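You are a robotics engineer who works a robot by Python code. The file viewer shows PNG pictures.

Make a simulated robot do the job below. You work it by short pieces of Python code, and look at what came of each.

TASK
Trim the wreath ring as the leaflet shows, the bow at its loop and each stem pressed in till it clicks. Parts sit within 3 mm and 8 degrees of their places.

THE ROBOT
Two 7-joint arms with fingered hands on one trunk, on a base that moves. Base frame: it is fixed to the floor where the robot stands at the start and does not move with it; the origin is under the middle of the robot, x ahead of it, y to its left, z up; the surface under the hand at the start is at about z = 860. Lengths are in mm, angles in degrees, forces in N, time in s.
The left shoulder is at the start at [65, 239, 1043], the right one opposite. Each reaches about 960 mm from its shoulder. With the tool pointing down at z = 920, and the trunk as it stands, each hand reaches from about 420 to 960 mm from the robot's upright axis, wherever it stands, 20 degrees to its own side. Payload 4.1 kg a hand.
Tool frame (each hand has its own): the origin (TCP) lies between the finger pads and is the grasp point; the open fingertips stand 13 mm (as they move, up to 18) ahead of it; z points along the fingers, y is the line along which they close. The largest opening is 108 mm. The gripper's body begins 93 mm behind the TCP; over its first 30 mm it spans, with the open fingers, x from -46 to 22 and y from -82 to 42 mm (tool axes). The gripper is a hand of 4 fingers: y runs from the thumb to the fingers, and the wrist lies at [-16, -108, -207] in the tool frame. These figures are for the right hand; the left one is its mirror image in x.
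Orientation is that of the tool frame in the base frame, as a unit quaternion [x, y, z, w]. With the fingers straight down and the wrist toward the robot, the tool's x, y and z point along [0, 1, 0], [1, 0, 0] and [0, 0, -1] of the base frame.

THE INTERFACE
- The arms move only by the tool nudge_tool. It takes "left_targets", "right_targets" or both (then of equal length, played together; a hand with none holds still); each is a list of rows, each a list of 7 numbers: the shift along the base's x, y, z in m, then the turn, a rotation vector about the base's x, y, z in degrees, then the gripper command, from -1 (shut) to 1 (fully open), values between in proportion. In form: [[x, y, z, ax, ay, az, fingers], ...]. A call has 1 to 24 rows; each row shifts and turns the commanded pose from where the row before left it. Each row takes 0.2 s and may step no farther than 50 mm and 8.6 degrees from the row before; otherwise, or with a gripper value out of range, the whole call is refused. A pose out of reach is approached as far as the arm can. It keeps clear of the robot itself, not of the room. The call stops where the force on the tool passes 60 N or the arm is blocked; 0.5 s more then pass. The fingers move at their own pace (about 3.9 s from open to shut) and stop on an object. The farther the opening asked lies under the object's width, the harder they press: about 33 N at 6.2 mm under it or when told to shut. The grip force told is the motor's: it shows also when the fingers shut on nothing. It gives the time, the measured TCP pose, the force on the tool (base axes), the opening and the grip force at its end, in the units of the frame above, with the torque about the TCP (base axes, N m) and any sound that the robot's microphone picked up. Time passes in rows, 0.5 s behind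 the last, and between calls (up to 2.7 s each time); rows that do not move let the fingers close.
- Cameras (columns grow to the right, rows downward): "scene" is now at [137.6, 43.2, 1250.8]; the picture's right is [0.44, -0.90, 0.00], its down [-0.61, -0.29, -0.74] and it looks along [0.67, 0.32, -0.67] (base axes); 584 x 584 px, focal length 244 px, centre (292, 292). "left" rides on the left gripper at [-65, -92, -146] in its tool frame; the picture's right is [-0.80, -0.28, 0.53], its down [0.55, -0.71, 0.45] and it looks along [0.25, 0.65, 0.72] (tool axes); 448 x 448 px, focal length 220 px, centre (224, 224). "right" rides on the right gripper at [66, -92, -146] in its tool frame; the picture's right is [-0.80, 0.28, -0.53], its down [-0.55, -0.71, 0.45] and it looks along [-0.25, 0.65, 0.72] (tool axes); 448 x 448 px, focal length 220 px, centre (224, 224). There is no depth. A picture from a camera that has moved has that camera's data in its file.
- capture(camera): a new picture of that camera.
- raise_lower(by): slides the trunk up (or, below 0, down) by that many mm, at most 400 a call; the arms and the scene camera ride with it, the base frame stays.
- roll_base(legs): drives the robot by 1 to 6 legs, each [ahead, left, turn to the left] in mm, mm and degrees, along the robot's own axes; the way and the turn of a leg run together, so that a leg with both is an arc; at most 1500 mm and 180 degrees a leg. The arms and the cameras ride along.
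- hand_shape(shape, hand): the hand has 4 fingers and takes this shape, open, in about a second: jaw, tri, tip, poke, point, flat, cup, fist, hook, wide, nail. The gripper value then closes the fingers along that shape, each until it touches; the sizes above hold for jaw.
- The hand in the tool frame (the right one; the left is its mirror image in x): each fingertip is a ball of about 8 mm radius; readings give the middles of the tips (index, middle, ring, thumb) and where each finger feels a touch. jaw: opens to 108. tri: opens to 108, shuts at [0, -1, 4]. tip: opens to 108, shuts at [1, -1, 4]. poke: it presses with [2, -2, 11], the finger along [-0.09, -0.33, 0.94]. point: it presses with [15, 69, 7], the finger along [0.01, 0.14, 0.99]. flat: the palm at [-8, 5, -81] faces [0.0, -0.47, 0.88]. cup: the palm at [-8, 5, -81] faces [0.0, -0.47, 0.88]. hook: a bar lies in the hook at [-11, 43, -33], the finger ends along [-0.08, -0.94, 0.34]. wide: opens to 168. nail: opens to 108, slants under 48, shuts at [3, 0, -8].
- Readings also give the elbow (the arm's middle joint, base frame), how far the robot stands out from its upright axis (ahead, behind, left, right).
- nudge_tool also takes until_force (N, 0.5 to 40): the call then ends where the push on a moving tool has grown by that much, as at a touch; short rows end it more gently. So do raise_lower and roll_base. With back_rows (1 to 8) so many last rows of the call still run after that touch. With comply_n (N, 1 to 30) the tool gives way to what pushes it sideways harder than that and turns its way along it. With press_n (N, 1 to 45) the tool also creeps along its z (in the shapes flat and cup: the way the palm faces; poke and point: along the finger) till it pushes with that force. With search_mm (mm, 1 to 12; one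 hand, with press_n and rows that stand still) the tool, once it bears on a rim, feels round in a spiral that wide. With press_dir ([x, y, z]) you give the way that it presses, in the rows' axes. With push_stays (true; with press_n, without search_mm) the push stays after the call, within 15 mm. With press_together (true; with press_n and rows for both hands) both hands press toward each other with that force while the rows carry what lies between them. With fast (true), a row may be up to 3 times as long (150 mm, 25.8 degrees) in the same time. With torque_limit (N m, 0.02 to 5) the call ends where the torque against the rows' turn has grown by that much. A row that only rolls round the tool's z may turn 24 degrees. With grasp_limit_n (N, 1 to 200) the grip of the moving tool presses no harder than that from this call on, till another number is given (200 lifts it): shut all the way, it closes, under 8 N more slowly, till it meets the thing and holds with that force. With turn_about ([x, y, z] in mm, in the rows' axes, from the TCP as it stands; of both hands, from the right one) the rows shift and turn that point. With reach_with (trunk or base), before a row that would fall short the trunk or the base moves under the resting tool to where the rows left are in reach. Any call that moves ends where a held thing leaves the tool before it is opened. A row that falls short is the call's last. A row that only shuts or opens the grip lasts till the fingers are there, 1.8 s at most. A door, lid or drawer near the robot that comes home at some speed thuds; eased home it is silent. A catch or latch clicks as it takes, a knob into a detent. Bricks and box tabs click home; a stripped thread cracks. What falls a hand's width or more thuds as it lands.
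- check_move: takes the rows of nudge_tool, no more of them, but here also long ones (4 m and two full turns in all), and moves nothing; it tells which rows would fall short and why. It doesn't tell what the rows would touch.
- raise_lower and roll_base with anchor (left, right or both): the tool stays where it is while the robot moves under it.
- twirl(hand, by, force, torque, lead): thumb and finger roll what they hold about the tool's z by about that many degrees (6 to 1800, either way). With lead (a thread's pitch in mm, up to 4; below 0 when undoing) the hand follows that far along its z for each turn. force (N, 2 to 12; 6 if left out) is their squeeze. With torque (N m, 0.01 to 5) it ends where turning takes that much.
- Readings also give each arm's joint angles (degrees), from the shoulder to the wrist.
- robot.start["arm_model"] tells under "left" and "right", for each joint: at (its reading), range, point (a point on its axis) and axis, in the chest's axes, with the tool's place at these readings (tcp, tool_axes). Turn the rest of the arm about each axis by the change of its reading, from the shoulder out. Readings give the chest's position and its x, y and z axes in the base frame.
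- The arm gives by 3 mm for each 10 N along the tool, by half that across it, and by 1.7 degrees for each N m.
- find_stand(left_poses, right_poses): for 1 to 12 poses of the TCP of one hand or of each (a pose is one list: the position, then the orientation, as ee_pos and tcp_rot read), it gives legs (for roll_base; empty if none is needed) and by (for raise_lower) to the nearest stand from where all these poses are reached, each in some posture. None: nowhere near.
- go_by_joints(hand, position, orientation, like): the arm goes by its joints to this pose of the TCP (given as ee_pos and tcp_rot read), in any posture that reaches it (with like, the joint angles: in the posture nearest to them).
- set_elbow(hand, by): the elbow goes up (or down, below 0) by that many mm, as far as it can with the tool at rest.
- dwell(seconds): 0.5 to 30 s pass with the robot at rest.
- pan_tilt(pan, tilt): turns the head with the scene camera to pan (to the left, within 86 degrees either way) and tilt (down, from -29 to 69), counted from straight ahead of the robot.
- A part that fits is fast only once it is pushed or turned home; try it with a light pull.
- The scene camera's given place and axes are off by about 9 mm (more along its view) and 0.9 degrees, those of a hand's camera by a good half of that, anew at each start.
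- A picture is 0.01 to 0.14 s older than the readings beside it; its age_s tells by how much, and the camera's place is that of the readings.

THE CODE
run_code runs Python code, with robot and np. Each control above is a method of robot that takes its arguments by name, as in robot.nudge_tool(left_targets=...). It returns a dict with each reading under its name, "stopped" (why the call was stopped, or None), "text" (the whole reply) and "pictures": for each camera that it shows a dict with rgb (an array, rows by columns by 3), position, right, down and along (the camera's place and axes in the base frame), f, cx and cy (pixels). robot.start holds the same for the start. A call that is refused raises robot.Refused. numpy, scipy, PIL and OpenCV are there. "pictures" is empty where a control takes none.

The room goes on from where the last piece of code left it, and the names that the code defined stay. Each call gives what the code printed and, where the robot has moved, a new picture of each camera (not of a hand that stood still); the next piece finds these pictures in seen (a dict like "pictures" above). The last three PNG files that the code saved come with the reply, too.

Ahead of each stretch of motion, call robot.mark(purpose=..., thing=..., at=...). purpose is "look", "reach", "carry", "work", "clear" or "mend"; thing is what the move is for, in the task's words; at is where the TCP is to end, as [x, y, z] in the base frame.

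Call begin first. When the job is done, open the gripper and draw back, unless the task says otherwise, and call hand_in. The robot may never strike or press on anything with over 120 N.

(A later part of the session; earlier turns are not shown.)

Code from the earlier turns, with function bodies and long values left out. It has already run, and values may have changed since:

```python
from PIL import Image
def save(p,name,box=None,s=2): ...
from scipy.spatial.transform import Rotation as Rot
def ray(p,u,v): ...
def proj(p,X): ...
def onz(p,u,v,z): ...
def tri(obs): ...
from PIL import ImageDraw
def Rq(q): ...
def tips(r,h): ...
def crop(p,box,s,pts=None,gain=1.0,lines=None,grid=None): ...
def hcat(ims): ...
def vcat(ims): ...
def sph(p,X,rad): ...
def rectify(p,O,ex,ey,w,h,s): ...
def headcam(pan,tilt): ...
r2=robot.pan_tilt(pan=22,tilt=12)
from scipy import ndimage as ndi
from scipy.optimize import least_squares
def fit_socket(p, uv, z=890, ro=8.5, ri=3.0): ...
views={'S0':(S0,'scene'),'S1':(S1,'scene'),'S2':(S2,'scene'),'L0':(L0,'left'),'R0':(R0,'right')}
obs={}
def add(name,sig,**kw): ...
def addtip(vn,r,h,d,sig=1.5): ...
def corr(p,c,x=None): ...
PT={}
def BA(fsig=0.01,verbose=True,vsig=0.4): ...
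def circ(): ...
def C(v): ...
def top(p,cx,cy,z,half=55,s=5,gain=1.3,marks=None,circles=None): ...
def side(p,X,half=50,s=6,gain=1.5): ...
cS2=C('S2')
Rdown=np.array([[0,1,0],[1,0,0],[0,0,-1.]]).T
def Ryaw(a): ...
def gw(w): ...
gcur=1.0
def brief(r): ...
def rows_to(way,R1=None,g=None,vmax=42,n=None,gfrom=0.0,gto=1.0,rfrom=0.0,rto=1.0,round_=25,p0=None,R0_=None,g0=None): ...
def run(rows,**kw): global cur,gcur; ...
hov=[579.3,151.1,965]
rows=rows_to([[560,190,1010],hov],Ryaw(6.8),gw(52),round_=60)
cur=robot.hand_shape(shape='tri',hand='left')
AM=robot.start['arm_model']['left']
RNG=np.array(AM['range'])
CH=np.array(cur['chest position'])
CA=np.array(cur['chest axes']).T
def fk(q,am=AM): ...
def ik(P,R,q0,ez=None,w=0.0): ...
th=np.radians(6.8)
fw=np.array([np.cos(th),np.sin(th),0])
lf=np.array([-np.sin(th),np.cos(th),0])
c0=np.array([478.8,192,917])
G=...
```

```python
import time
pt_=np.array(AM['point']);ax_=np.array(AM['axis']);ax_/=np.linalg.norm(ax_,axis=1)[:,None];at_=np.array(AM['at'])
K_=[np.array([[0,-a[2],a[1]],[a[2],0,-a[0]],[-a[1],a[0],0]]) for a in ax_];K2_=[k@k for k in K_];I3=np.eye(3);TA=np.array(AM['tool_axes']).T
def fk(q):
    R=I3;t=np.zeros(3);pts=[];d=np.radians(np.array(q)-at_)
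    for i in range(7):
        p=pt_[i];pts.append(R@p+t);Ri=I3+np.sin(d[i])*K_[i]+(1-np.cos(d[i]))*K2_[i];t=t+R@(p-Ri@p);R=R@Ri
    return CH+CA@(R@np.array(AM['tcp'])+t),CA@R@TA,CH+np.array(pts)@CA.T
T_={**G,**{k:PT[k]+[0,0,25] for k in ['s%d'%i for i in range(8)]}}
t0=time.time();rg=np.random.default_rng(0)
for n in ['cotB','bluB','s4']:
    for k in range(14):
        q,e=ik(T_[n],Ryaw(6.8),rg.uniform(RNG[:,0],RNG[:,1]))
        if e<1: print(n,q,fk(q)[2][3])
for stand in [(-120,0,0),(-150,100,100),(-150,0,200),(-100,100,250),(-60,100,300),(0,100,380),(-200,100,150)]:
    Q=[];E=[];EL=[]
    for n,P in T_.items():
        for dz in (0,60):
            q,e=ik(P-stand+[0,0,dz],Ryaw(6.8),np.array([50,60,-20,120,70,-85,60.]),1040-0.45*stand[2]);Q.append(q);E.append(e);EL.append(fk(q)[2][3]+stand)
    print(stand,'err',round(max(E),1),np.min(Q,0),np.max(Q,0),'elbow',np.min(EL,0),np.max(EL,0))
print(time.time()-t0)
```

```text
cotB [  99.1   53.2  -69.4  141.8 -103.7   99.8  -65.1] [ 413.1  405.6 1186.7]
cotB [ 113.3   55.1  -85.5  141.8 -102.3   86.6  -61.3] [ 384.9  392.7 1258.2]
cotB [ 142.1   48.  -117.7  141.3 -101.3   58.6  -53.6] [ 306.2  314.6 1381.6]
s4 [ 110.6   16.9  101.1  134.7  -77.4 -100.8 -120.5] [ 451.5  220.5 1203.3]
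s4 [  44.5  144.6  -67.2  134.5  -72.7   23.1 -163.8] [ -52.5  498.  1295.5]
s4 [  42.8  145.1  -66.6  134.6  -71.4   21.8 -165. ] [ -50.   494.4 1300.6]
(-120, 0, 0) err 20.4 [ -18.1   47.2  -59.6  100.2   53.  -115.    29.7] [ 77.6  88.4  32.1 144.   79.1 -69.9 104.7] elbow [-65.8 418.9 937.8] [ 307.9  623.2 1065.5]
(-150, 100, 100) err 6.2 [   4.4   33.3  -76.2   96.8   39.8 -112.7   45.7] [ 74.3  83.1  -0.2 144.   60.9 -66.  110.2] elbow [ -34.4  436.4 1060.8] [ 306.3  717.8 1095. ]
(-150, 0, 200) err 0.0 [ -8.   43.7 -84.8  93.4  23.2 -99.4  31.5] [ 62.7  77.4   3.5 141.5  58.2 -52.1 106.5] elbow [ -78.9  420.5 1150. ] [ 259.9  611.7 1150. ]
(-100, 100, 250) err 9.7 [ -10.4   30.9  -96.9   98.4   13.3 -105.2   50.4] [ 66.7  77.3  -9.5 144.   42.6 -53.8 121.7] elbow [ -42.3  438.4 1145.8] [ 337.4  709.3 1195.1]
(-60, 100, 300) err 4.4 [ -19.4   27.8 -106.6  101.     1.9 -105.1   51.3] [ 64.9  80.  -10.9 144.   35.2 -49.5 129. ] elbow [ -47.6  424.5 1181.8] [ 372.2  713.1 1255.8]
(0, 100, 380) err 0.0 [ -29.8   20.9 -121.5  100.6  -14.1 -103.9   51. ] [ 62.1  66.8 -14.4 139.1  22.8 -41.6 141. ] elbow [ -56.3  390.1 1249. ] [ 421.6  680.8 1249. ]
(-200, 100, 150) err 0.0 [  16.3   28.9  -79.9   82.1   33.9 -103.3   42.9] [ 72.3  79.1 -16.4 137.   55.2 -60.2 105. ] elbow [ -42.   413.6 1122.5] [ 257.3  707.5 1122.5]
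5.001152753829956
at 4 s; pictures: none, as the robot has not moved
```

```python
for stand,ez in [((0,0,370),880),((0,0,370),960),((-170,0,170),960)]:
    print(stand,ez)
    for n,P in T_.items():
        o=[]
        for dz in (0,75):
            q,e=ik(P-stand+[0,0,dz],Ryaw(6.8),np.array([50,60,-20,120,70,-85,60.]),ez);o.append((q.round().astype(int).tolist(),round(float(e),1)))
        print('  ',n,o)
```

```text
(0, 0, 370) 880
   bow [([51, 45, -93, 107, 12, -69, 106], 0.0), ([47, 48, -80, 117, 17, -79, 96], 0.0)]
   cotA [([36, 58, -80, 110, 8, -60, 95], 0.0), ([32, 60, -65, 120, 16, -69, 84], 0.0)]
   redA [([29, 63, -83, 122, -3, -66, 101], 0.0), ([22, 65, -67, 133, 5, -75, 89], 0.0)]
   bluA [([43, 54, -98, 122, 1, -75, 112], 0.0), ([39, 57, -83, 132, 7, -84, 101], 0.0)]
   sun [([53, 42, -105, 119, 7, -81, 120], 0.0), ([50, 46, -92, 129, 11, -90, 110], 0.0)]
   bluB [([25, 65, -93, 131, -15, -74, 110], 0.0), ([16, 67, -76, 143, -9, -81, 96], 0.0)]
   redB [([46, 52, -114, 131, -8, -86, 125], 0.0), ([41, 56, -101, 143, -5, -94, 113], 0.0)]
   cotB [([57, 37, -120, 128, 3, -93, 135], 0.0), ([54, 42, -108, 139, 5, -102, 125], 0.0)]
   s0 [([9, 67, -43, 102, 22, -40, 62], 0.0), ([4, 66, -26, 111, 32, -53, 50], 0.0)]
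   s1 [([13, 67, -53, 110, 12, -48, 76], 0.0), ([7, 67, -37, 120, 21, -59, 64], 0.0)]
   s2 [([6, 68, -56, 121, 1, -54, 84], 0.0), ([0, 68, -39, 132, 11, -64, 72], 0.0)]
   s3 [([-14, 67, -41, 126, -5, -52, 79], 0.0), ([-21, 65, -25, 138, 6, -61, 66], 0.0)]
   s4 [([-32, 61, -19, 124, 3, -42, 60], 0.0), ([-37, 58, -4, 136, 17, -53, 47], 0.0)]
   s5 [([-32, 61, -9, 116, 21, -36, 44], 0.0), ([-35, 58, 6, 127, 33, -49, 33], 0.0)]
   s6 [([-19, 65, -14, 106, 32, -35, 39], 0.0), ([-23, 63, 1, 116, 41, -48, 30], 0.0)]
   s7 [([-3, 67, -29, 100, 31, -36, 47], 0.0), ([-7, 66, -12, 109, 39, -49, 37], 0.0)]
(0, 0, 370) 960
   bow [([68, 44, -116, 107, 14, -63, 126], 0.0), ([63, 50, -100, 117, 20, -72, 112], 0.0)]
   cotA [([57, 60, -108, 109, 6, -54, 117], 0.0), ([50, 66, -89, 120, 15, -62, 101], 0.0)]
   redA [([54, 64, -116, 122, -5, -64, 125], 0.0), ([44, 71, -94, 133, 3, -70, 108], 0.0)]
   bluA [([65, 51, -124, 122, 2, -71, 134], 0.0), ([58, 59, -107, 133, 7, -78, 118], 0.0)]
   sun [([71, 38, -126, 119, 11, -75, 140], 0.0), ([67, 46, -111, 130, 15, -84, 126], 0.0)]
   bluB [([59, 60, -135, 130, -16, -77, 139], 0.0), ([45, 71, -111, 143, -11, -80, 118], 0.0)]
   redB [([70, 41, -142, 131, -3, -85, 153], 0.0), ([63, 53, -126, 143, -2, -91, 134], 0.0)]
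   cotB [([76, 27, -140, 129, 10, -87, 158], 0.0), ([71, 38, -125, 140, 11, -96, 143], 0.0)]
   s0 [([28, 77, -76, 100, 9, -30, 91], 0.0), ([15, 79, -49, 111, 27, -42, 69], 0.0)]
   s1 [([35, 75, -86, 109, 2, -41, 102], 0.0), ([22, 78, -60, 120, 17, -50, 83], 0.0)]
   s2 [([32, 77, -91, 120, -7, -51, 110], 0.0), ([16, 80, -63, 131, 6, -57, 91], 0.0)]
   s3 [([11, 81, -76, 125, -17, -50, 108], 0.0), ([-11, 81, -43, 137, -1, -55, 87], 0.0)]
   s4 [([-23, 79, -40, 121, -15, -37, 94], 0.0), ([-38, 74, -14, 134, 6, -44, 69], 0.0)]
   s5 [([-28, 78, -27, 112, -1, -25, 81], 0.0), ([-39, 73, -3, 125, 23, -37, 53], 0.0)]
   s6 [([-11, 80, -38, 102, 11, -21, 75], 0.0), ([-24, 77, -11, 114, 34, -35, 49], 0.0)]
   s7 [([13, 80, -59, 97, 13, -23, 81], 0.0), ([-2, 80, -31, 109, 34, -36, 55], 0.0)]
(-170, 0, 170) 960
   bow [([65, 43, -70, 95, 39, -73, 78], 0.0), ([64, 42, -57, 97, 41, -84, 70], 0.0)]
   cotA [([57, 55, -64, 99, 41, -68, 69], 0.0), ([56, 54, -50, 102, 44, -79, 62], 0.0)]
   redA [([49, 64, -62, 119, 36, -74, 78], 0.0), ([49, 62, -48, 122, 43, -85, 71], 0.0)]
   bluA [([57, 55, -70, 118, 35, -79, 85], 0.0), ([57, 54, -56, 121, 41, -89, 78], 0.0)]
   sun [([64, 46, -75, 113, 35, -83, 91], 0.0), ([63, 45, -61, 116, 40, -93, 84], 0.0)]
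   bluB [([43, 69, -63, 136, 29, -81, 87], 0.0), ([42, 67, -47, 140, 41, -91, 81], 0.0)]
   redB [([55, 59, -74, 135, 30, -87, 96], 0.0), ([54, 58, -58, 138, 40, -98, 90], 0.0)]
   cotB [([63, 48, -80, 130, 32, -92, 103], 0.0), ([62, 47, -65, 133, 40, -103, 96], 0.0)]
   s0 [([42, 67, -45, 91, 53, -57, 42], 0.0), ([42, 66, -32, 93, 55, -70, 37], 0.0)]
   s1 [([43, 67, -49, 102, 46, -62, 56], 0.0), ([43, 65, -37, 105, 50, -74, 49], 0.0)]
   s2 [([37, 71, -48, 118, 40, -68, 66], 0.0), ([37, 69, -35, 121, 47, -79, 60], 0.0)]
   s3 [([20, 77, -36, 130, 37, -68, 67], 0.0), ([21, 75, -22, 133, 48, -80, 61], 0.0)]
   s4 [([-1, 79, -14, 130, 41, -63, 57], 0.0), ([1, 77, -1, 133, 52, -75, 51], 0.0)]
   s5 [([-3, 78, -7, 118, 51, -58, 43], 0.0), ([-1, 77, 5, 121, 59, -70, 38], 0.0)]
   s6 [([14, 77, -19, 102, 57, -55, 34], 0.0), ([16, 76, -7, 104, 61, -68, 29], 0.0)]
   s7 [([33, 72, -35, 91, 58, -55, 33], 0.0), ([33, 70, -22, 93, 59, -68, 29], 0.0)]
at 4 s; pictures: none, as the robot has not moved
```

```python
robot.mark(purpose="reach",thing="bow",at=[579.3,151.1,921])
cur=robot.roll_base(legs=[[-185,0,0]]);brief(cur);print(cur['robot x, y, heading'],cur['chest position'])
if cur['stopped'] is None:
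    cur=robot.raise_lower(by=170);print(cur['text'])
    rows=rows_to([[560,190,1010],hov],Ryaw(6.8),gw(52),round_=60,vmax=48)
    print(len(rows),robot.check_move(left_targets=rows)['text'])
```

```text
t 5.7 stop None pos [226.5, 474.1, 1128.1] rot [-0.16, 0.16, -0.08] F [-0.2, 0.4, -0.2] M [0.01, -0.01, 0.02] w 105.3 gf 0.0
  tips [[-10.7, 60.9, 4.5], [10.1, 62.2, 3.7], [26.5, -7.8, -59.2], [7.0, -60.8, 1.7]] elbow [-115.0, 614.9, 1115.8] q [-12.2, 97.2, 60.8, 124.1, 102.6, -95.5, 38.2]
[-188.2, 2.9, -0.0] [-183.6, 2.0, 1041.8]
time: 8.3
left_ee_pos: [226.7, 474.9, 1297.3]
left_tcp_rot: [0.708, 0.707, -0.001, 0.001]
left_force: [0.3, -0.5, 0.0]
left_moment: [0.0, 0.02, 0.02]
left_grip_width: 105.3
left_grip_force: 0.0
left_shape: tri
left_fingertips: [[-10.7, 60.9, 4.5], [10.1, 62.2, 3.7], [26.5, -7.8, -59.2], [7.0, -60.8, 1.7]]
left_joint angles: [-12.3, 97.2, 60.9, 124.2, 102.6, -95.6, 38.3]
left_elbow: [-117.8, 615.8, 1286.1]
right_ee_pos: [425.7, 70.1, 1372.5]
right_tcp_rot: [0.707, 0.707, -0.002, 0.0]
right_force: [-0.1, 0.5, 0.2]
right_moment: [0.02, 0.04, -0.01]
right_grip_width: 107.7
right_grip_force: 0.1
right_shape: jaw
right_fingertips: [[9.5, 60.8, 3.8], [-9.9, 62.0, 4.9], [-28.5, 62.4, 0.4], [-6.9, -61.1, 1.8]]
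right_joint angles: [130.0, 35.8, -84.3, 65.1, -81.8, 86.3, -122.7]
right_elbow: [182.3, -247.1, 1505.7]
trunk travel left (down, up): [-719.0, 221.0]
robot x, y, heading: [-188.1, 2.9, -0.0]
stands out: [694.0, 289.0, 695.0, 317.0]
chest position: [-184.6, 1.8, 1211.7]
chest axes: [[1.0, -0.0003, -0.0032], [0.0003, 1.0, -0.0022], [0.0032, 0.0022, 1.0]]
head pan, tilt: [21.9, 12.1]
19 left hand would fall short: row 12, 13, 14, 15, 16, 17, 18, 19 (row 12: joint 1, 2 at its end (1 is at the shoulder); short by 12.0 mm and 0.0 degrees; another posture of the arm reaches the last pose; with reach_with the robot looks for a place from which the rows are in reach)
left fingertips at the last pose, as now bent (base frame): [[639.0, 147.0, 964.0], [638.0, 167.0, 964.0], [566.0, 175.0, 1028.0], [516.0, 149.0, 966.0]]
at 8 s; pictures: scene, right, left
```

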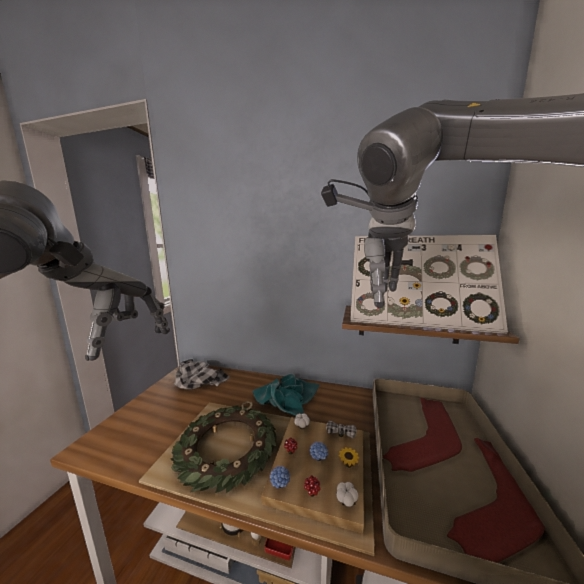

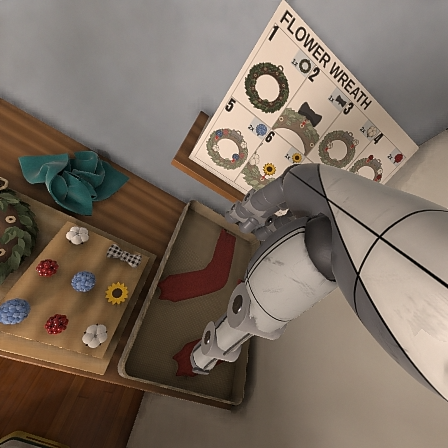

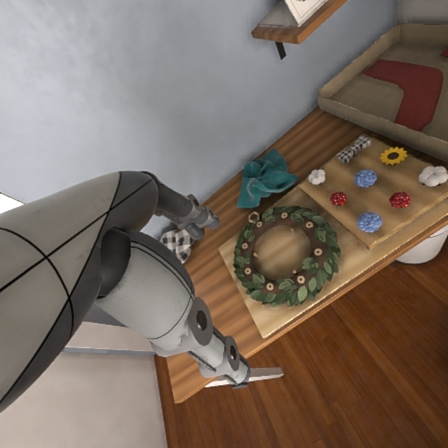

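```python
CH=np.array(cur['chest position']);CA=np.array(cur['chest axes']).T
views['S3']=(seen['scene'],'scene');views['L1']=(seen['left'],'left');views['R1']=(seen['right'],'right')
def addsock(vn,ids,sig=0.3):
    p=C(vn)
    for i in ids:
        uv=proj(p,PT['s%d'%i]);q,pr=fit_socket(p,uv,z=PT['s%d'%i][2]);obs[(vn,'s%d'%i)]=(q,sig);print(vn,i,(q-uv).round(2).tolist(),pr)
addsock('L1',range(8));addsock('S3',range(8),0.4);addsock('R1',[1])
th=np.radians(6.8);ex=np.array([np.sin(th),-np.cos(th),0]);up=fw*np.sin(np.radians(30))+np.array([0,0,1])*np.cos(np.radians(30))
Image.fromarray(rectify(C('R1'),np.array([700,155,1214])+up*340-ex*20,ex,-up,480,360,2.4)).save('a.png')
hcat([top(C('R1'),480,190,917,half=150,s=2.8),top(C('L1'),480,190,917,half=150,s=2.8)]).save('b.png')
for way in [[[330,250,1120],[540,160,1020]],[[260,330,1120],[540,165,1020]],[[300,400,1080],[540,175,1015]],[[500,420,1200],[570,190,1020]],[[560,300,1200]],[[280,300,1230],[540,165,1030]]]:
    rows=rows_to(way+[hov],Ryaw(6.8),gw(52),round_=90,vmax=48)
    print(way,len(rows),robot.check_move(left_targets=rows)['text'][:250])
```

```text
L1 0 [-0.15, -0.3] [8.9 3.1 1.3]
L1 1 [-0.31, -0.15] [6.6 5.6 4.1]
L1 2 [-0.2, -0.21] [9.  2.7 2.3]
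L1 3 [-0.21, -0.16] [9.1 2.9 1.8]
L1 4 [-0.27, -0.21] [9.1 2.8 1.8]
L1 5 [-0.24, -0.24] [9.  2.9 1.9]
L1 6 [0.01, -0.29] [9.3 2.4 2.4]
L1 7 [-0.07, -0.25] [9.1 3.1 2.3]
S3 0 [0.03, 0.14] [ 17.5 -12.2   7. ]
S3 1 [-0.0, 0.17] [10.  -2.1  3.4]
S3 2 [0.1, 0.08] [9.5 1.6 2.4]
S3 3 [0.01, 0.14] [9.3 2.2 1.9]
S3 4 [0.0, 0.18] [9.9 1.8 2.5]
S3 5 [0.12, -0.11] [9.2 3.  1.9]
S3 6 [0.25, 0.02] [9.1 2.8 1.5]
S3 7 [0.15, 0.18] [10.8 -1.4  3.3]
R1 1 [1.18, 0.38] [8.8 3.2 0.6]
[[330, 250, 1120], [540, 160, 1020]] 20 left hand would fall short: row 13, 14, 15, 16, 17, 18, 19, 20 (row 13: joint 1, 2 at its end (1 is at the shoulder); short by 32.0 mm and 0.0 degrees; another posture of the arm reaches the last pose; with reach_with the robot looks for a place from
[[260, 330, 1120], [540, 165, 1020]] 20 left hand would fall short: row 8, 14, 15, 16, 17, 18, 19, 20 (row 8: joint 1, 4 at its end (1 is at the shoulder); short by 33.0 mm and 1.0 degrees; another posture of the arm reaches the last pose; with reach_with the robot looks for a place from w
[[300, 400, 1080], [540, 175, 1015]] 20 left hand would fall short: row 13, 14, 15, 16, 17, 18, 19, 20 (row 13: joint 1, 2 at its end (1 is at the shoulder); short by 10.0 mm and 0.0 degrees; another posture of the arm reaches the last pose; with reach_with the robot looks for a place from
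[[500, 420, 1200], [570, 190, 1020]] 21 left hand would fall short: row 13, 14, 15, 16, 17, 18, 19, 20 (row 13: joint 1, 2 at its end (1 is at the shoulder); short by 29.0 mm and 0.0 degrees; another posture of the arm reaches the last pose; with reach_with the robot looks for a place from
[[560, 300, 1200]] 21 left hand would fall short: row 12, 13, 14, 15, 16, 17, 18, 19, 20 (row 12: joint 1, 2 at its end (1 is at the shoulder); short by 33.0 mm and 0.0 degrees; another posture of the arm reaches the last pose; with reach_with the robot looks for a place 
[[280, 300, 1230], [540, 165, 1030]] 20 left hand would fall short: row 13, 14, 15, 16, 17, 18, 19 (row 13: joint 1, 2 at its end (1 is at the shoulder); short by 33.0 mm and 0.0 degrees; another posture of the arm reaches the last pose; with reach_with the robot looks for a place from whi
at 8 s; pictures: scene, a.png, b.png
```

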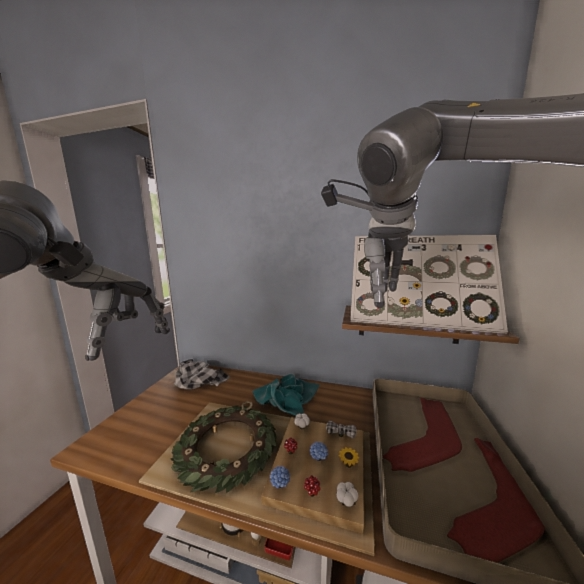

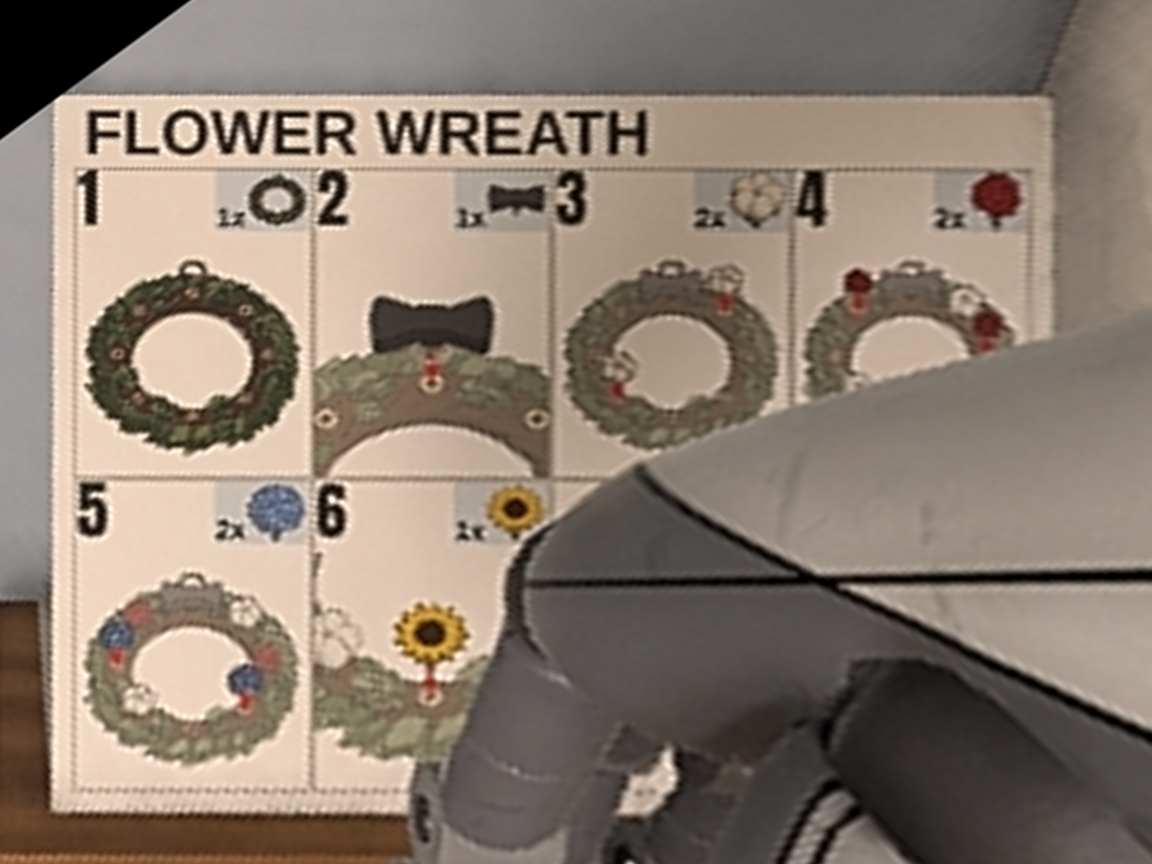

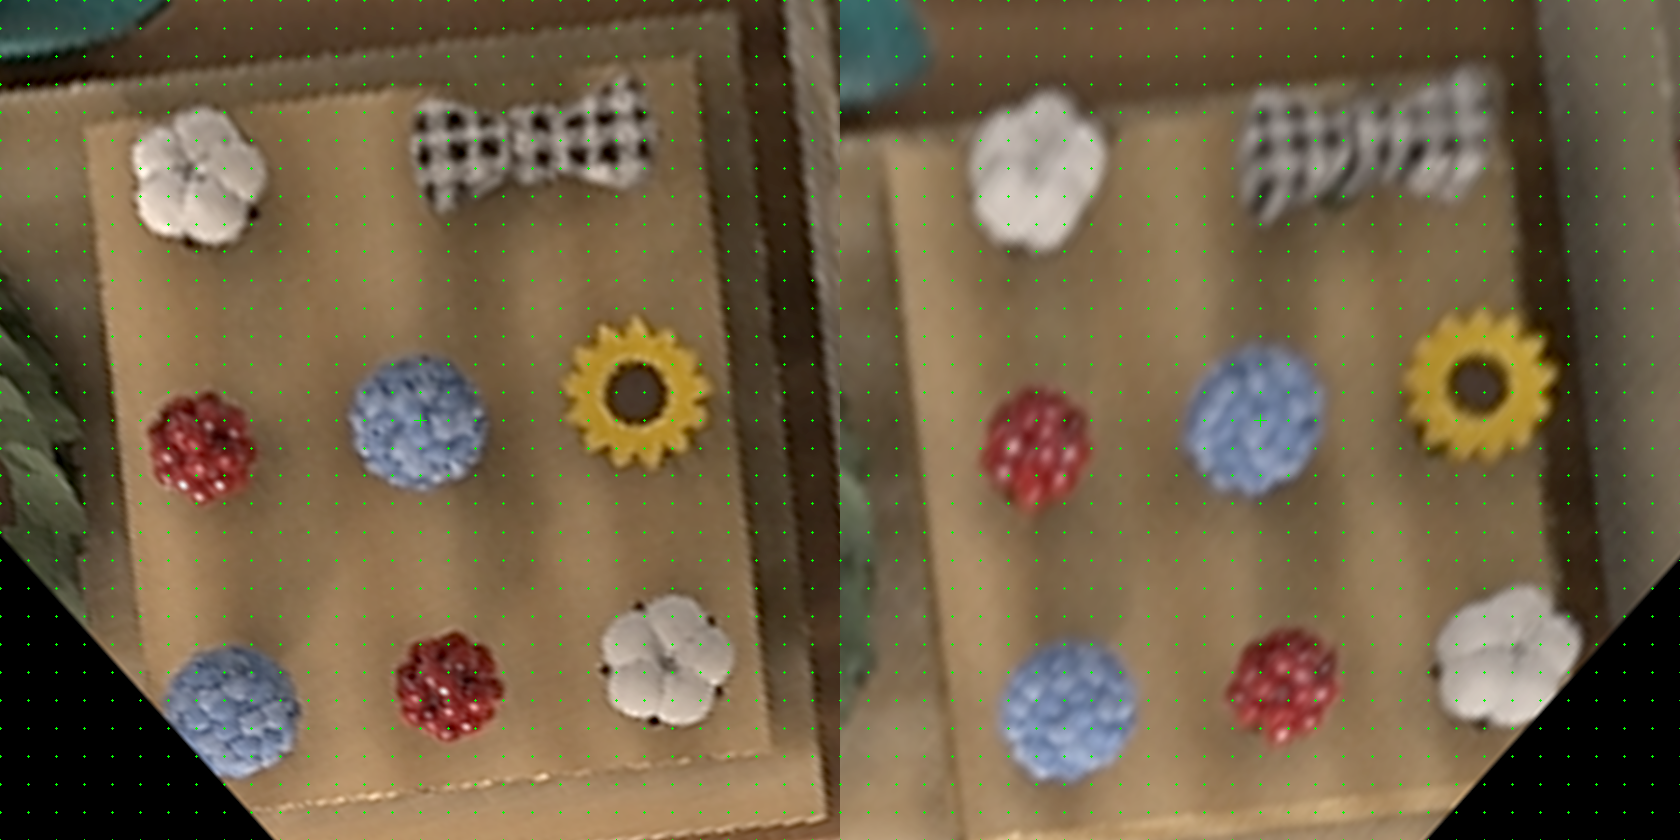

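```python
q0=np.array(cur['left_joint angles']);Pj=np.array([572,158,1000.])
q1,e=ik(Pj,Ryaw(6.8),np.array([62,42,-50,98,42,-88,66.]),1130);print(q1,e)
for t in np.linspace(0,1,11):
    p,R,pts=fk(q0+(q1-q0)*t);print(round(t,1),p,'tilt',np.degrees(np.arccos(-R[2,2])).round(),'wrist',pts[5],'elbow',pts[3],'fing',p+R@[0,70,10])
```

```text
[ 64.4  41.5 -55.6  95.2  41.6 -84.   67.4] 9.133843743118572e-13
code17:5: RuntimeWarning: invalid value encountered in arccos
  p,R,pts=fk(q0+(q1-q0)*t);print(round(t,1),p,'tilt',np.degrees(np.arccos(-R[2,2])).round(),'wrist',pts[5],'elbow',pts[3],'fing',p+R@[0,70,10])
0.0 [ 222.1  471.5 1299.9] tilt nan wrist [ 114.1  487.5 1507. ] elbow [-115.5  615.7 1285.5] fing [ 292.1  471.5 1289.9]
0.1 [ 250.2  503.7 1268.1] tilt 7.0 wrist [ 137.6  530.5 1471.6] elbow [-105.2  621.2 1245.5] fing [ 319.9  510.9 1258.3]
0.2 [ 283.9  522.7 1227.7] tilt 12.0 wrist [ 169.9  559.8 1428.8] elbow [ -85.   621.6 1206.3] fing [ 352.5  535.2 1216.3]
0.3 [ 323.1  525.2 1182.3] tilt 17.0 wrist [ 211.1  571.5 1382.5] elbow [ -55.9  616.2 1170.3] fing [ 390.5  541.1 1168.1]
0.4 [ 366.5  509.4 1136.2] tilt 20.0 wrist [ 259.2  563.1 1337.2] elbow [ -19.2  604.3 1139.7] fing [ 432.8  527.  1118.9]
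0.5 [ 411.6  475.9 1093.5] tilt 22.0 wrist [ 310.9  533.6 1296.7] elbow [  23.1  585.7 1116.2] fing [ 477.   493.7 1073.4]
0.6 [ 455.3  426.8 1057.2] tilt 22.0 wrist [ 361.3  484.1 1263.8] elbow [  68.6  560.4 1101.1] fing [ 520.3  444.  1035.3]
0.7 [ 494.5  366.  1029.4] tilt 19.0 wrist [ 405.4  417.2 1239.7] elbow [ 114.9  528.9 1095.1] fing [ 559.8  381.9 1007.3]
0.8 [ 527.4  298.  1010.7] tilt 15.0 wrist [ 438.8  337.4 1223.8] elbow [ 159.5  491.6 1098.4] fing [593.6 312.2 990.3]
0.9 [ 553.1  227.4 1001.1] tilt 9.0 wrist [ 458.2  250.  1213.9] elbow [ 199.9  449.6 1110.3] fing [620.8 239.2 984.7]
1.0 [ 572.  158. 1000.] tilt nan wrist [ 462.6  161.2 1207. ] elbow [ 234.2  403.8 1130. ] fing [641.5 166.3 990. ]
at 8 s; pictures: none, as the robot has not moved
```

```python
robot.mark(purpose="reach",thing="bow",at=[579.3,151.1,921])
cur=robot.go_by_joints(hand='left',position=[574,156,995],orientation=Rot.from_matrix(Ryaw(6.8)).as_quat().tolist(),like=q1.tolist());brief(cur);print(cur['chest position'])
def snap(name,cam='left'):
    views[name]=(robot.capture(camera=cam)['pictures'][cam],cam);states[name]=cur;return C(name)
states={}
p=snap('L2')
crop(p,(170,190,350,370),6,pts=proj(p,[PT[k] for k in ['bFR','mFR','bow','sun']]),grid=10).save('a.png')
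```

```text
t 12.3 stop None pos [573.8, 156.7, 993.8] rot [-0.08, 0.08, 6.89] F [0.7, -0.6, 0.1] M [0.01, -0.01, 0.01] w 105.3 gf 0.1
  tips [[-10.7, 60.9, 4.5], [10.1, 62.2, 3.7], [26.5, -7.8, -59.2], [7.0, -60.8, 1.7]] elbow [231.2, 400.4, 1121.6] q [63.2, 40.4, -54.0, 95.6, 40.0, -85.3, 67.0]
[-181.6, 1.4, 1213.0]
at 12 s; pictures: scene, left, a.png
```

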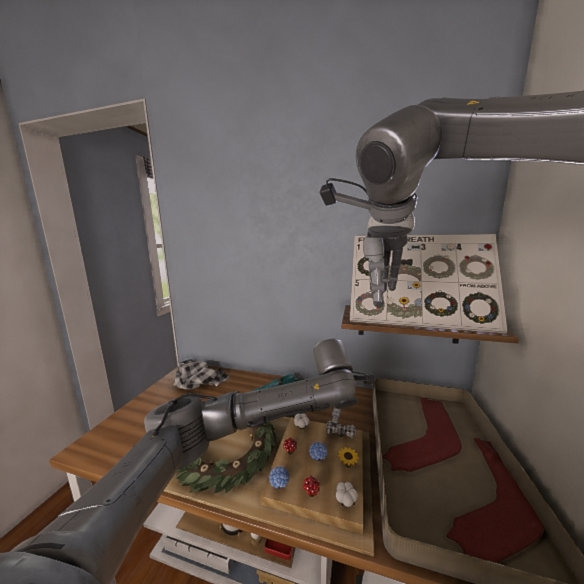

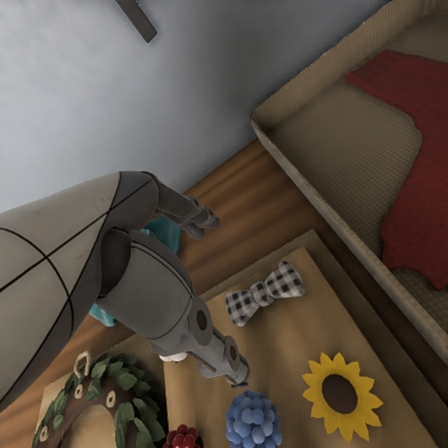

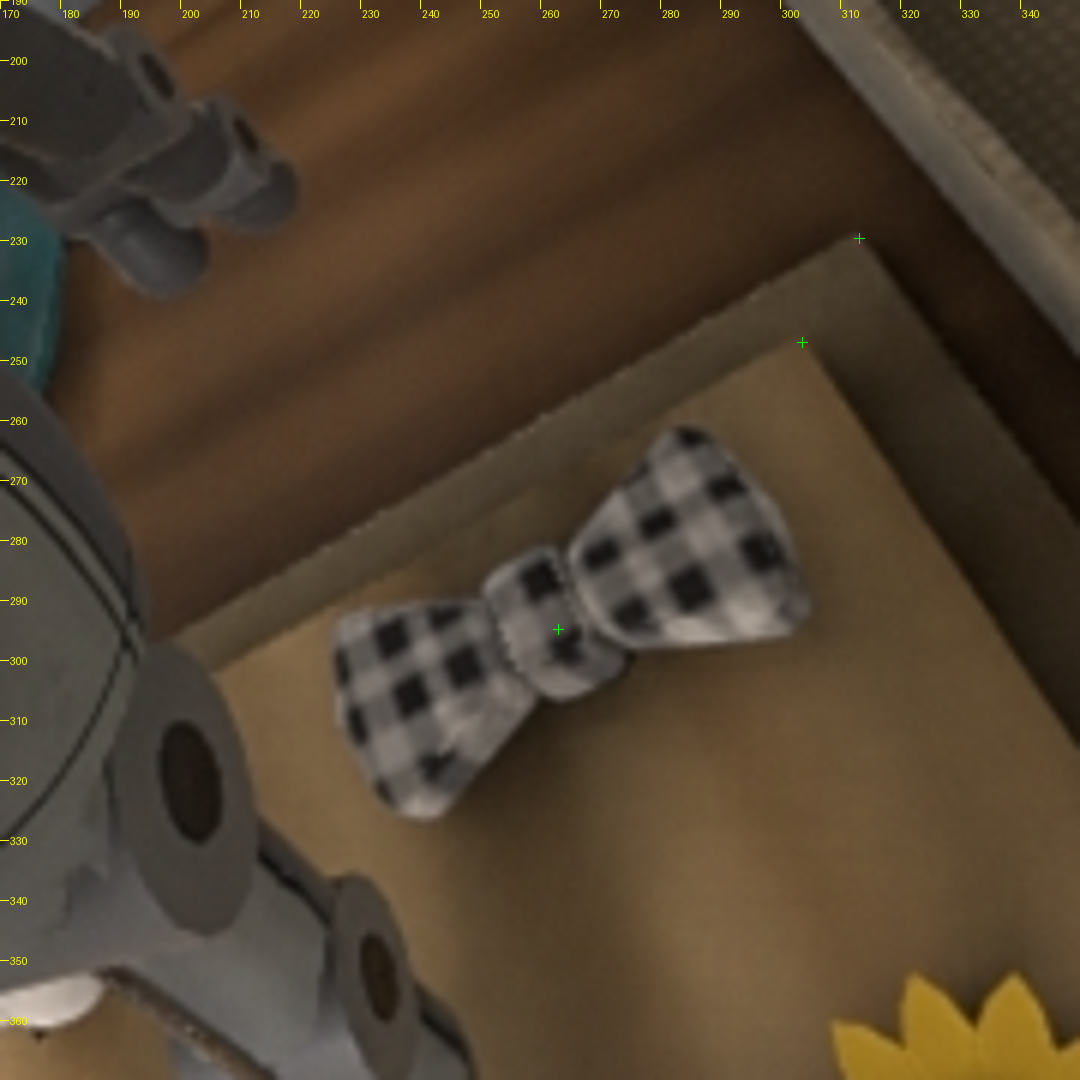

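```python
addsock('L2',[0,1,7],0.4)
add('mFR',.5,L2=(170+856/6,190+233/6));add('bFR',.5,L2=(170+802/6,190+342/6));add('bow',1.0,L2=(170+552/6,190+622/6))
addtip('L2',cur,'left',{0:(212.7,222),1:(197.5,232.3)},1.5)
def darkdisc(vn,X,rad=14):
    p=C(vn);a=rectify(p,np.array(X)+[rad,rad,0],[0,-1,0],[-1,0,0],2*rad,2*rad,8).astype(float)
    y=a[...,0]+a[...,1]-2*a[...,2];m=y<(np.percentile(y,10)+np.percentile(y,90))/2;l,_=ndi.label(m);m=l==l[rad*8,rad*8];v,u=ndi.center_of_mass(m)
    return proj(p,np.array(X)+[rad-v/8,rad-u/8,0])
for v in ['S0','S1','S2','S3','R0','R1','L1','L2']:
    obs[(v,'sun')]=(darkdisc(v,PT['sun']),0.4)
add('bFL',.6,R1=proj(C('R1'),[630-125/2.8,340-84/2.8,917]),L1=proj(C('L1'),[630-147/2.8,340-(884-840)/2.8,917]))
add('bFR',.6,R1=proj(C('R1'),[630-55/2.8,340-696/2.8,917]));add('mFR',.6,R1=proj(C('R1'),[630-12/2.8,340-736/2.8,917]))
BA();circ()
hcat([side(C(v),PT['bow'],half=50,s=5) for v in ['S1','S2','L2']]).save('a.png')
hcat([top(C(v),*PT['bow'][:2],z,half=50) for v,z in [('R0',922),('L2',922),('L2',926)]]).save('b.png')
crop(C('L2'),(150,330,400,448),6).save('c.png')
```

```text
L2 0 [-1.31, -0.26] [ 8.9 -3.7  1. ]
L2 1 [-1.34, 0.18] [9.1 2.7 1.5]
L2 7 [-1.61, 0.49] [  8.9 -16.8   0.7]
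cost 21.039820041685935
scene [-11.11, -1.44, -9.72, -0.56, -0.26, 0.65, 0.0] [1.36, 1.11, 0.94, 0.11, 0.13, 0.1, 0.01]
left [2.42, -6.39, 5.65, 0.28, 0.28, -0.62, 0.0] [0.86, 1.04, 1.0, 0.17, 0.13, 0.12, 0.01]
right [-0.28, -1.19, 3.85, 0.09, 0.08, -0.34, -0.0] [1.24, 1.69, 1.55, 0.21, 0.17, 0.17, 0.01]
S0 {'rms': 0.19, 'E': [-0.04, 0.01, 0.01, -0.01, 0.0, -0.01], 'tips': [[-1.1, -0.8], [0.1, 0.8], [-0.2, 0.1], [-0.4, 0.0], [-0.4, -1.2], [0.5, -0.2]]}
S1 {'rms': 0.2, 'E': [0.01, 0.02, 0.01, -0.0, -0.0, 0.01], 'tips': [[-0.4, -0.6], [0.0, 0.5], [0.5, 0.1]]}
S2 {'rms': 0.15, 'E': [-0.01, -0.02, -0.02, -0.01, -0.0, 0.01], 'tips': [[-0.2, -0.0], [0.9, 0.9], [0.3, 0.1], [0.3, 0.4], [-0.0, -0.1], [0.5, 1.2]]}
L0 {'rms': 0.13, 'E': [0.0, -0.16, 0.03, 0.04, -0.0, -0.03], 'tips': [[1.4, 0.6], [-0.7, -0.0], [0.8, 0.1], [-0.6, -2.2]]}
R0 {'rms': 0.18, 'E': [0.03, 0.01, 0.05, -0.02, 0.04, -0.01], 'tips': [[0.4, -1.2], [-0.4, 1.7]]}
S3 {'rms': 0.09, 'E': [0.01, -0.01, -0.01, 0.01, -0.0, 0.01]}
L1 {'rms': 0.1, 'E': [-0.01, 0.01, 0.01, -0.01, -0.01, 0.02]}
R1 {'rms': 0.2, 'E': [-0.03, -0.02, -0.03, 0.02, -0.04, -0.01]}
L2 {'rms': 0.22, 'E': [0.03, 0.1, -0.01, -0.01, 0.02, -0.01], 'tips': [[1.0, 0.6], [-1.0, 0.2]]}
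bFL [595.4 319.6 892.5] [1.5 1.  1.6]
bFR [620.3  93.1 894.5] [1.4 0.7 1.8]
bow [579.3 151.1 914.7] [1.2 0.9 1.6]
cotA [564.9 270.8 918.9] [1.7 1.  1.8]
five [ 761.   145.4 1321.8] [9.7 1.6 1.1]
mFL [582.5 649.2 868.2] [3.2 3.5 3.6]
mFR [651.3  74.6 867.4] [1.6 0.8 2. ]
redA [469.5 269.4 916.5] [1.2 1.  1.5]
s0 [550.2 480.4 898.6] [1.2 1.  1. ]
s1 [528.8 403.1 898.6] [1.  0.9 1. ]
s2 [458.9 363.7 898.6] [0.9 0.9 1. ]
s3 [381.5 385.3 898.6] [0.9 0.9 1. ]
s4 [342.  455.4 898.6] [0.9 1.  1. ]
s5 [363.5 532.9 898.6] [1.  1.1 1. ]
s6 [433.9 572.1 898.6] [1.1 1.2 1. ]
s7 [511.3 550.3 898.7] [1.2 1.1 1. ]
shelf [ 664.5  173.2 1210.4] [3.3 1.5 2.2]
sun [488.6 114.4 921.9] [0.9 0.7 1.1]
[446.3 467.9 898.6] [104.6 105.  105.  105.  105.  105.2 105.  104.9] [6.8 6.9 6.9 6.9 6.8 6.8 6.7 6.7]
at 12 s; pictures: a.png, b.png, c.png
```

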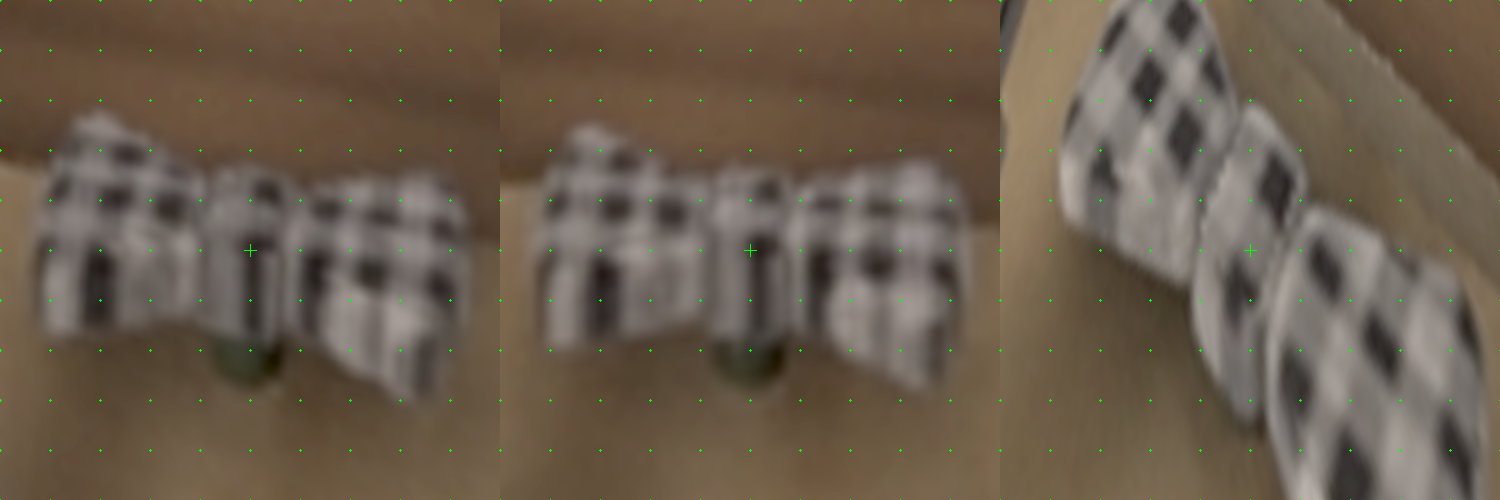

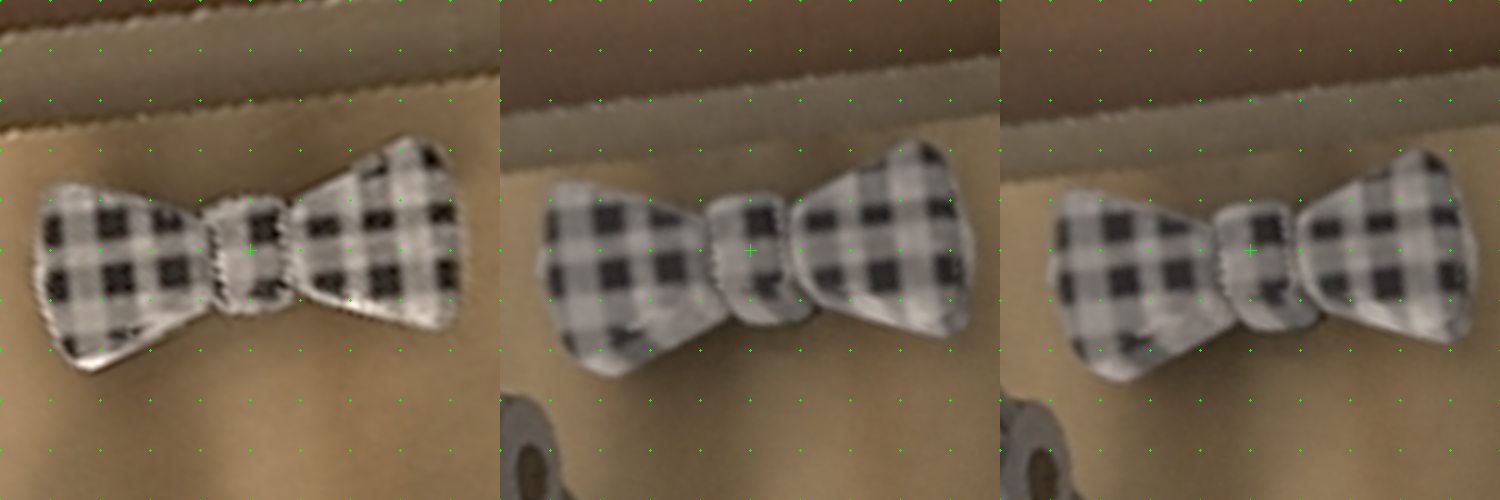

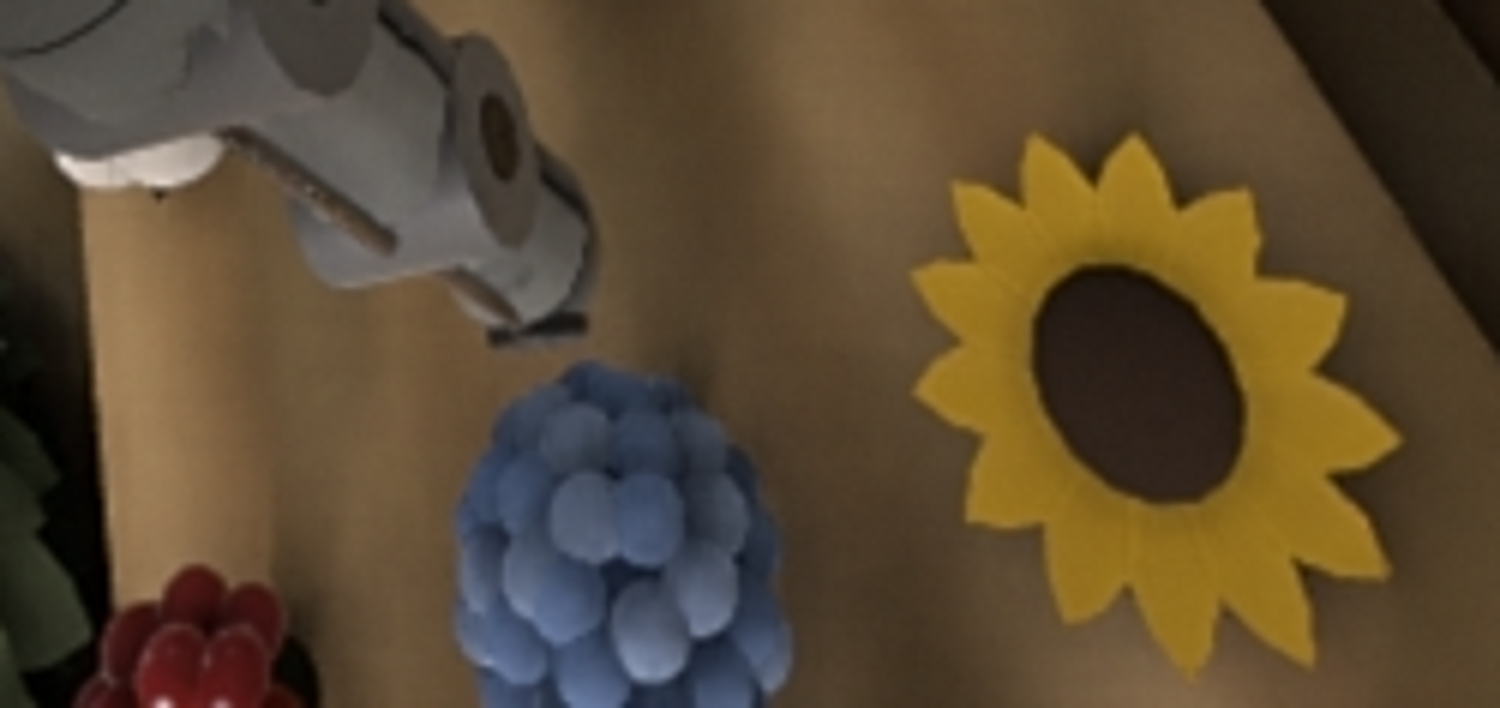

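```python
robot.mark(purpose="reach",thing="bow",at=[579,151,921])
run(rows_to([[579,151,965],[579,151,921]],Ryaw(6.8),gw(46),n=10))
p=snap('L3');T=tips(cur,'left');print(T)
crop(p,(160,200,320,340),7,lines=[sph(p,t,8) for t in T[[0,1,3]]],pts=proj(p,[PT[k] for k in ['bFR','mFR','bow']]),grid=10,gain=1.3).save('a.png')
s=snap('S4','scene');rr=snap('R2','right')
hcat([crop(s,(300,390,380,470),8,gain=1.5,lines=[sph(s,t,8) for t in T[[3]]]),crop(rr,(80,205,170,295),7,gain=1.3,lines=[sph(rr,t,8) for t in T[[0,1,3]]])]).save('b.png')
```

```text
t 14.8 stop None pos [580.3, 149.8, 920.2] rot [-0.08, 0.08, 6.89] F [0.3, -0.4, 0.2] M [0.0, 0.02, -0.03] w 43.4 gf 0.0
  tips [[-9.1, 28.1, 4.7], [10.5, 28.5, 4.1], [26.5, -7.8, -59.2], [2.2, -29.3, 2.4]] elbow [225.5, 386.4, 1084.2] q [58.4, 36.9, -56.8, 90.7, 34.1, -79.1, 67.6]
  >> left joints allow a turn about the tool's z of: [110.0, -100.0]
[[609.3 144.1 915.5]
 [607.3 163.6 916. ]
 [569.5 175.3 979.4]
 [550.9 148.5 917.8]]
at 15 s; pictures: scene, left, a.png, b.png
```

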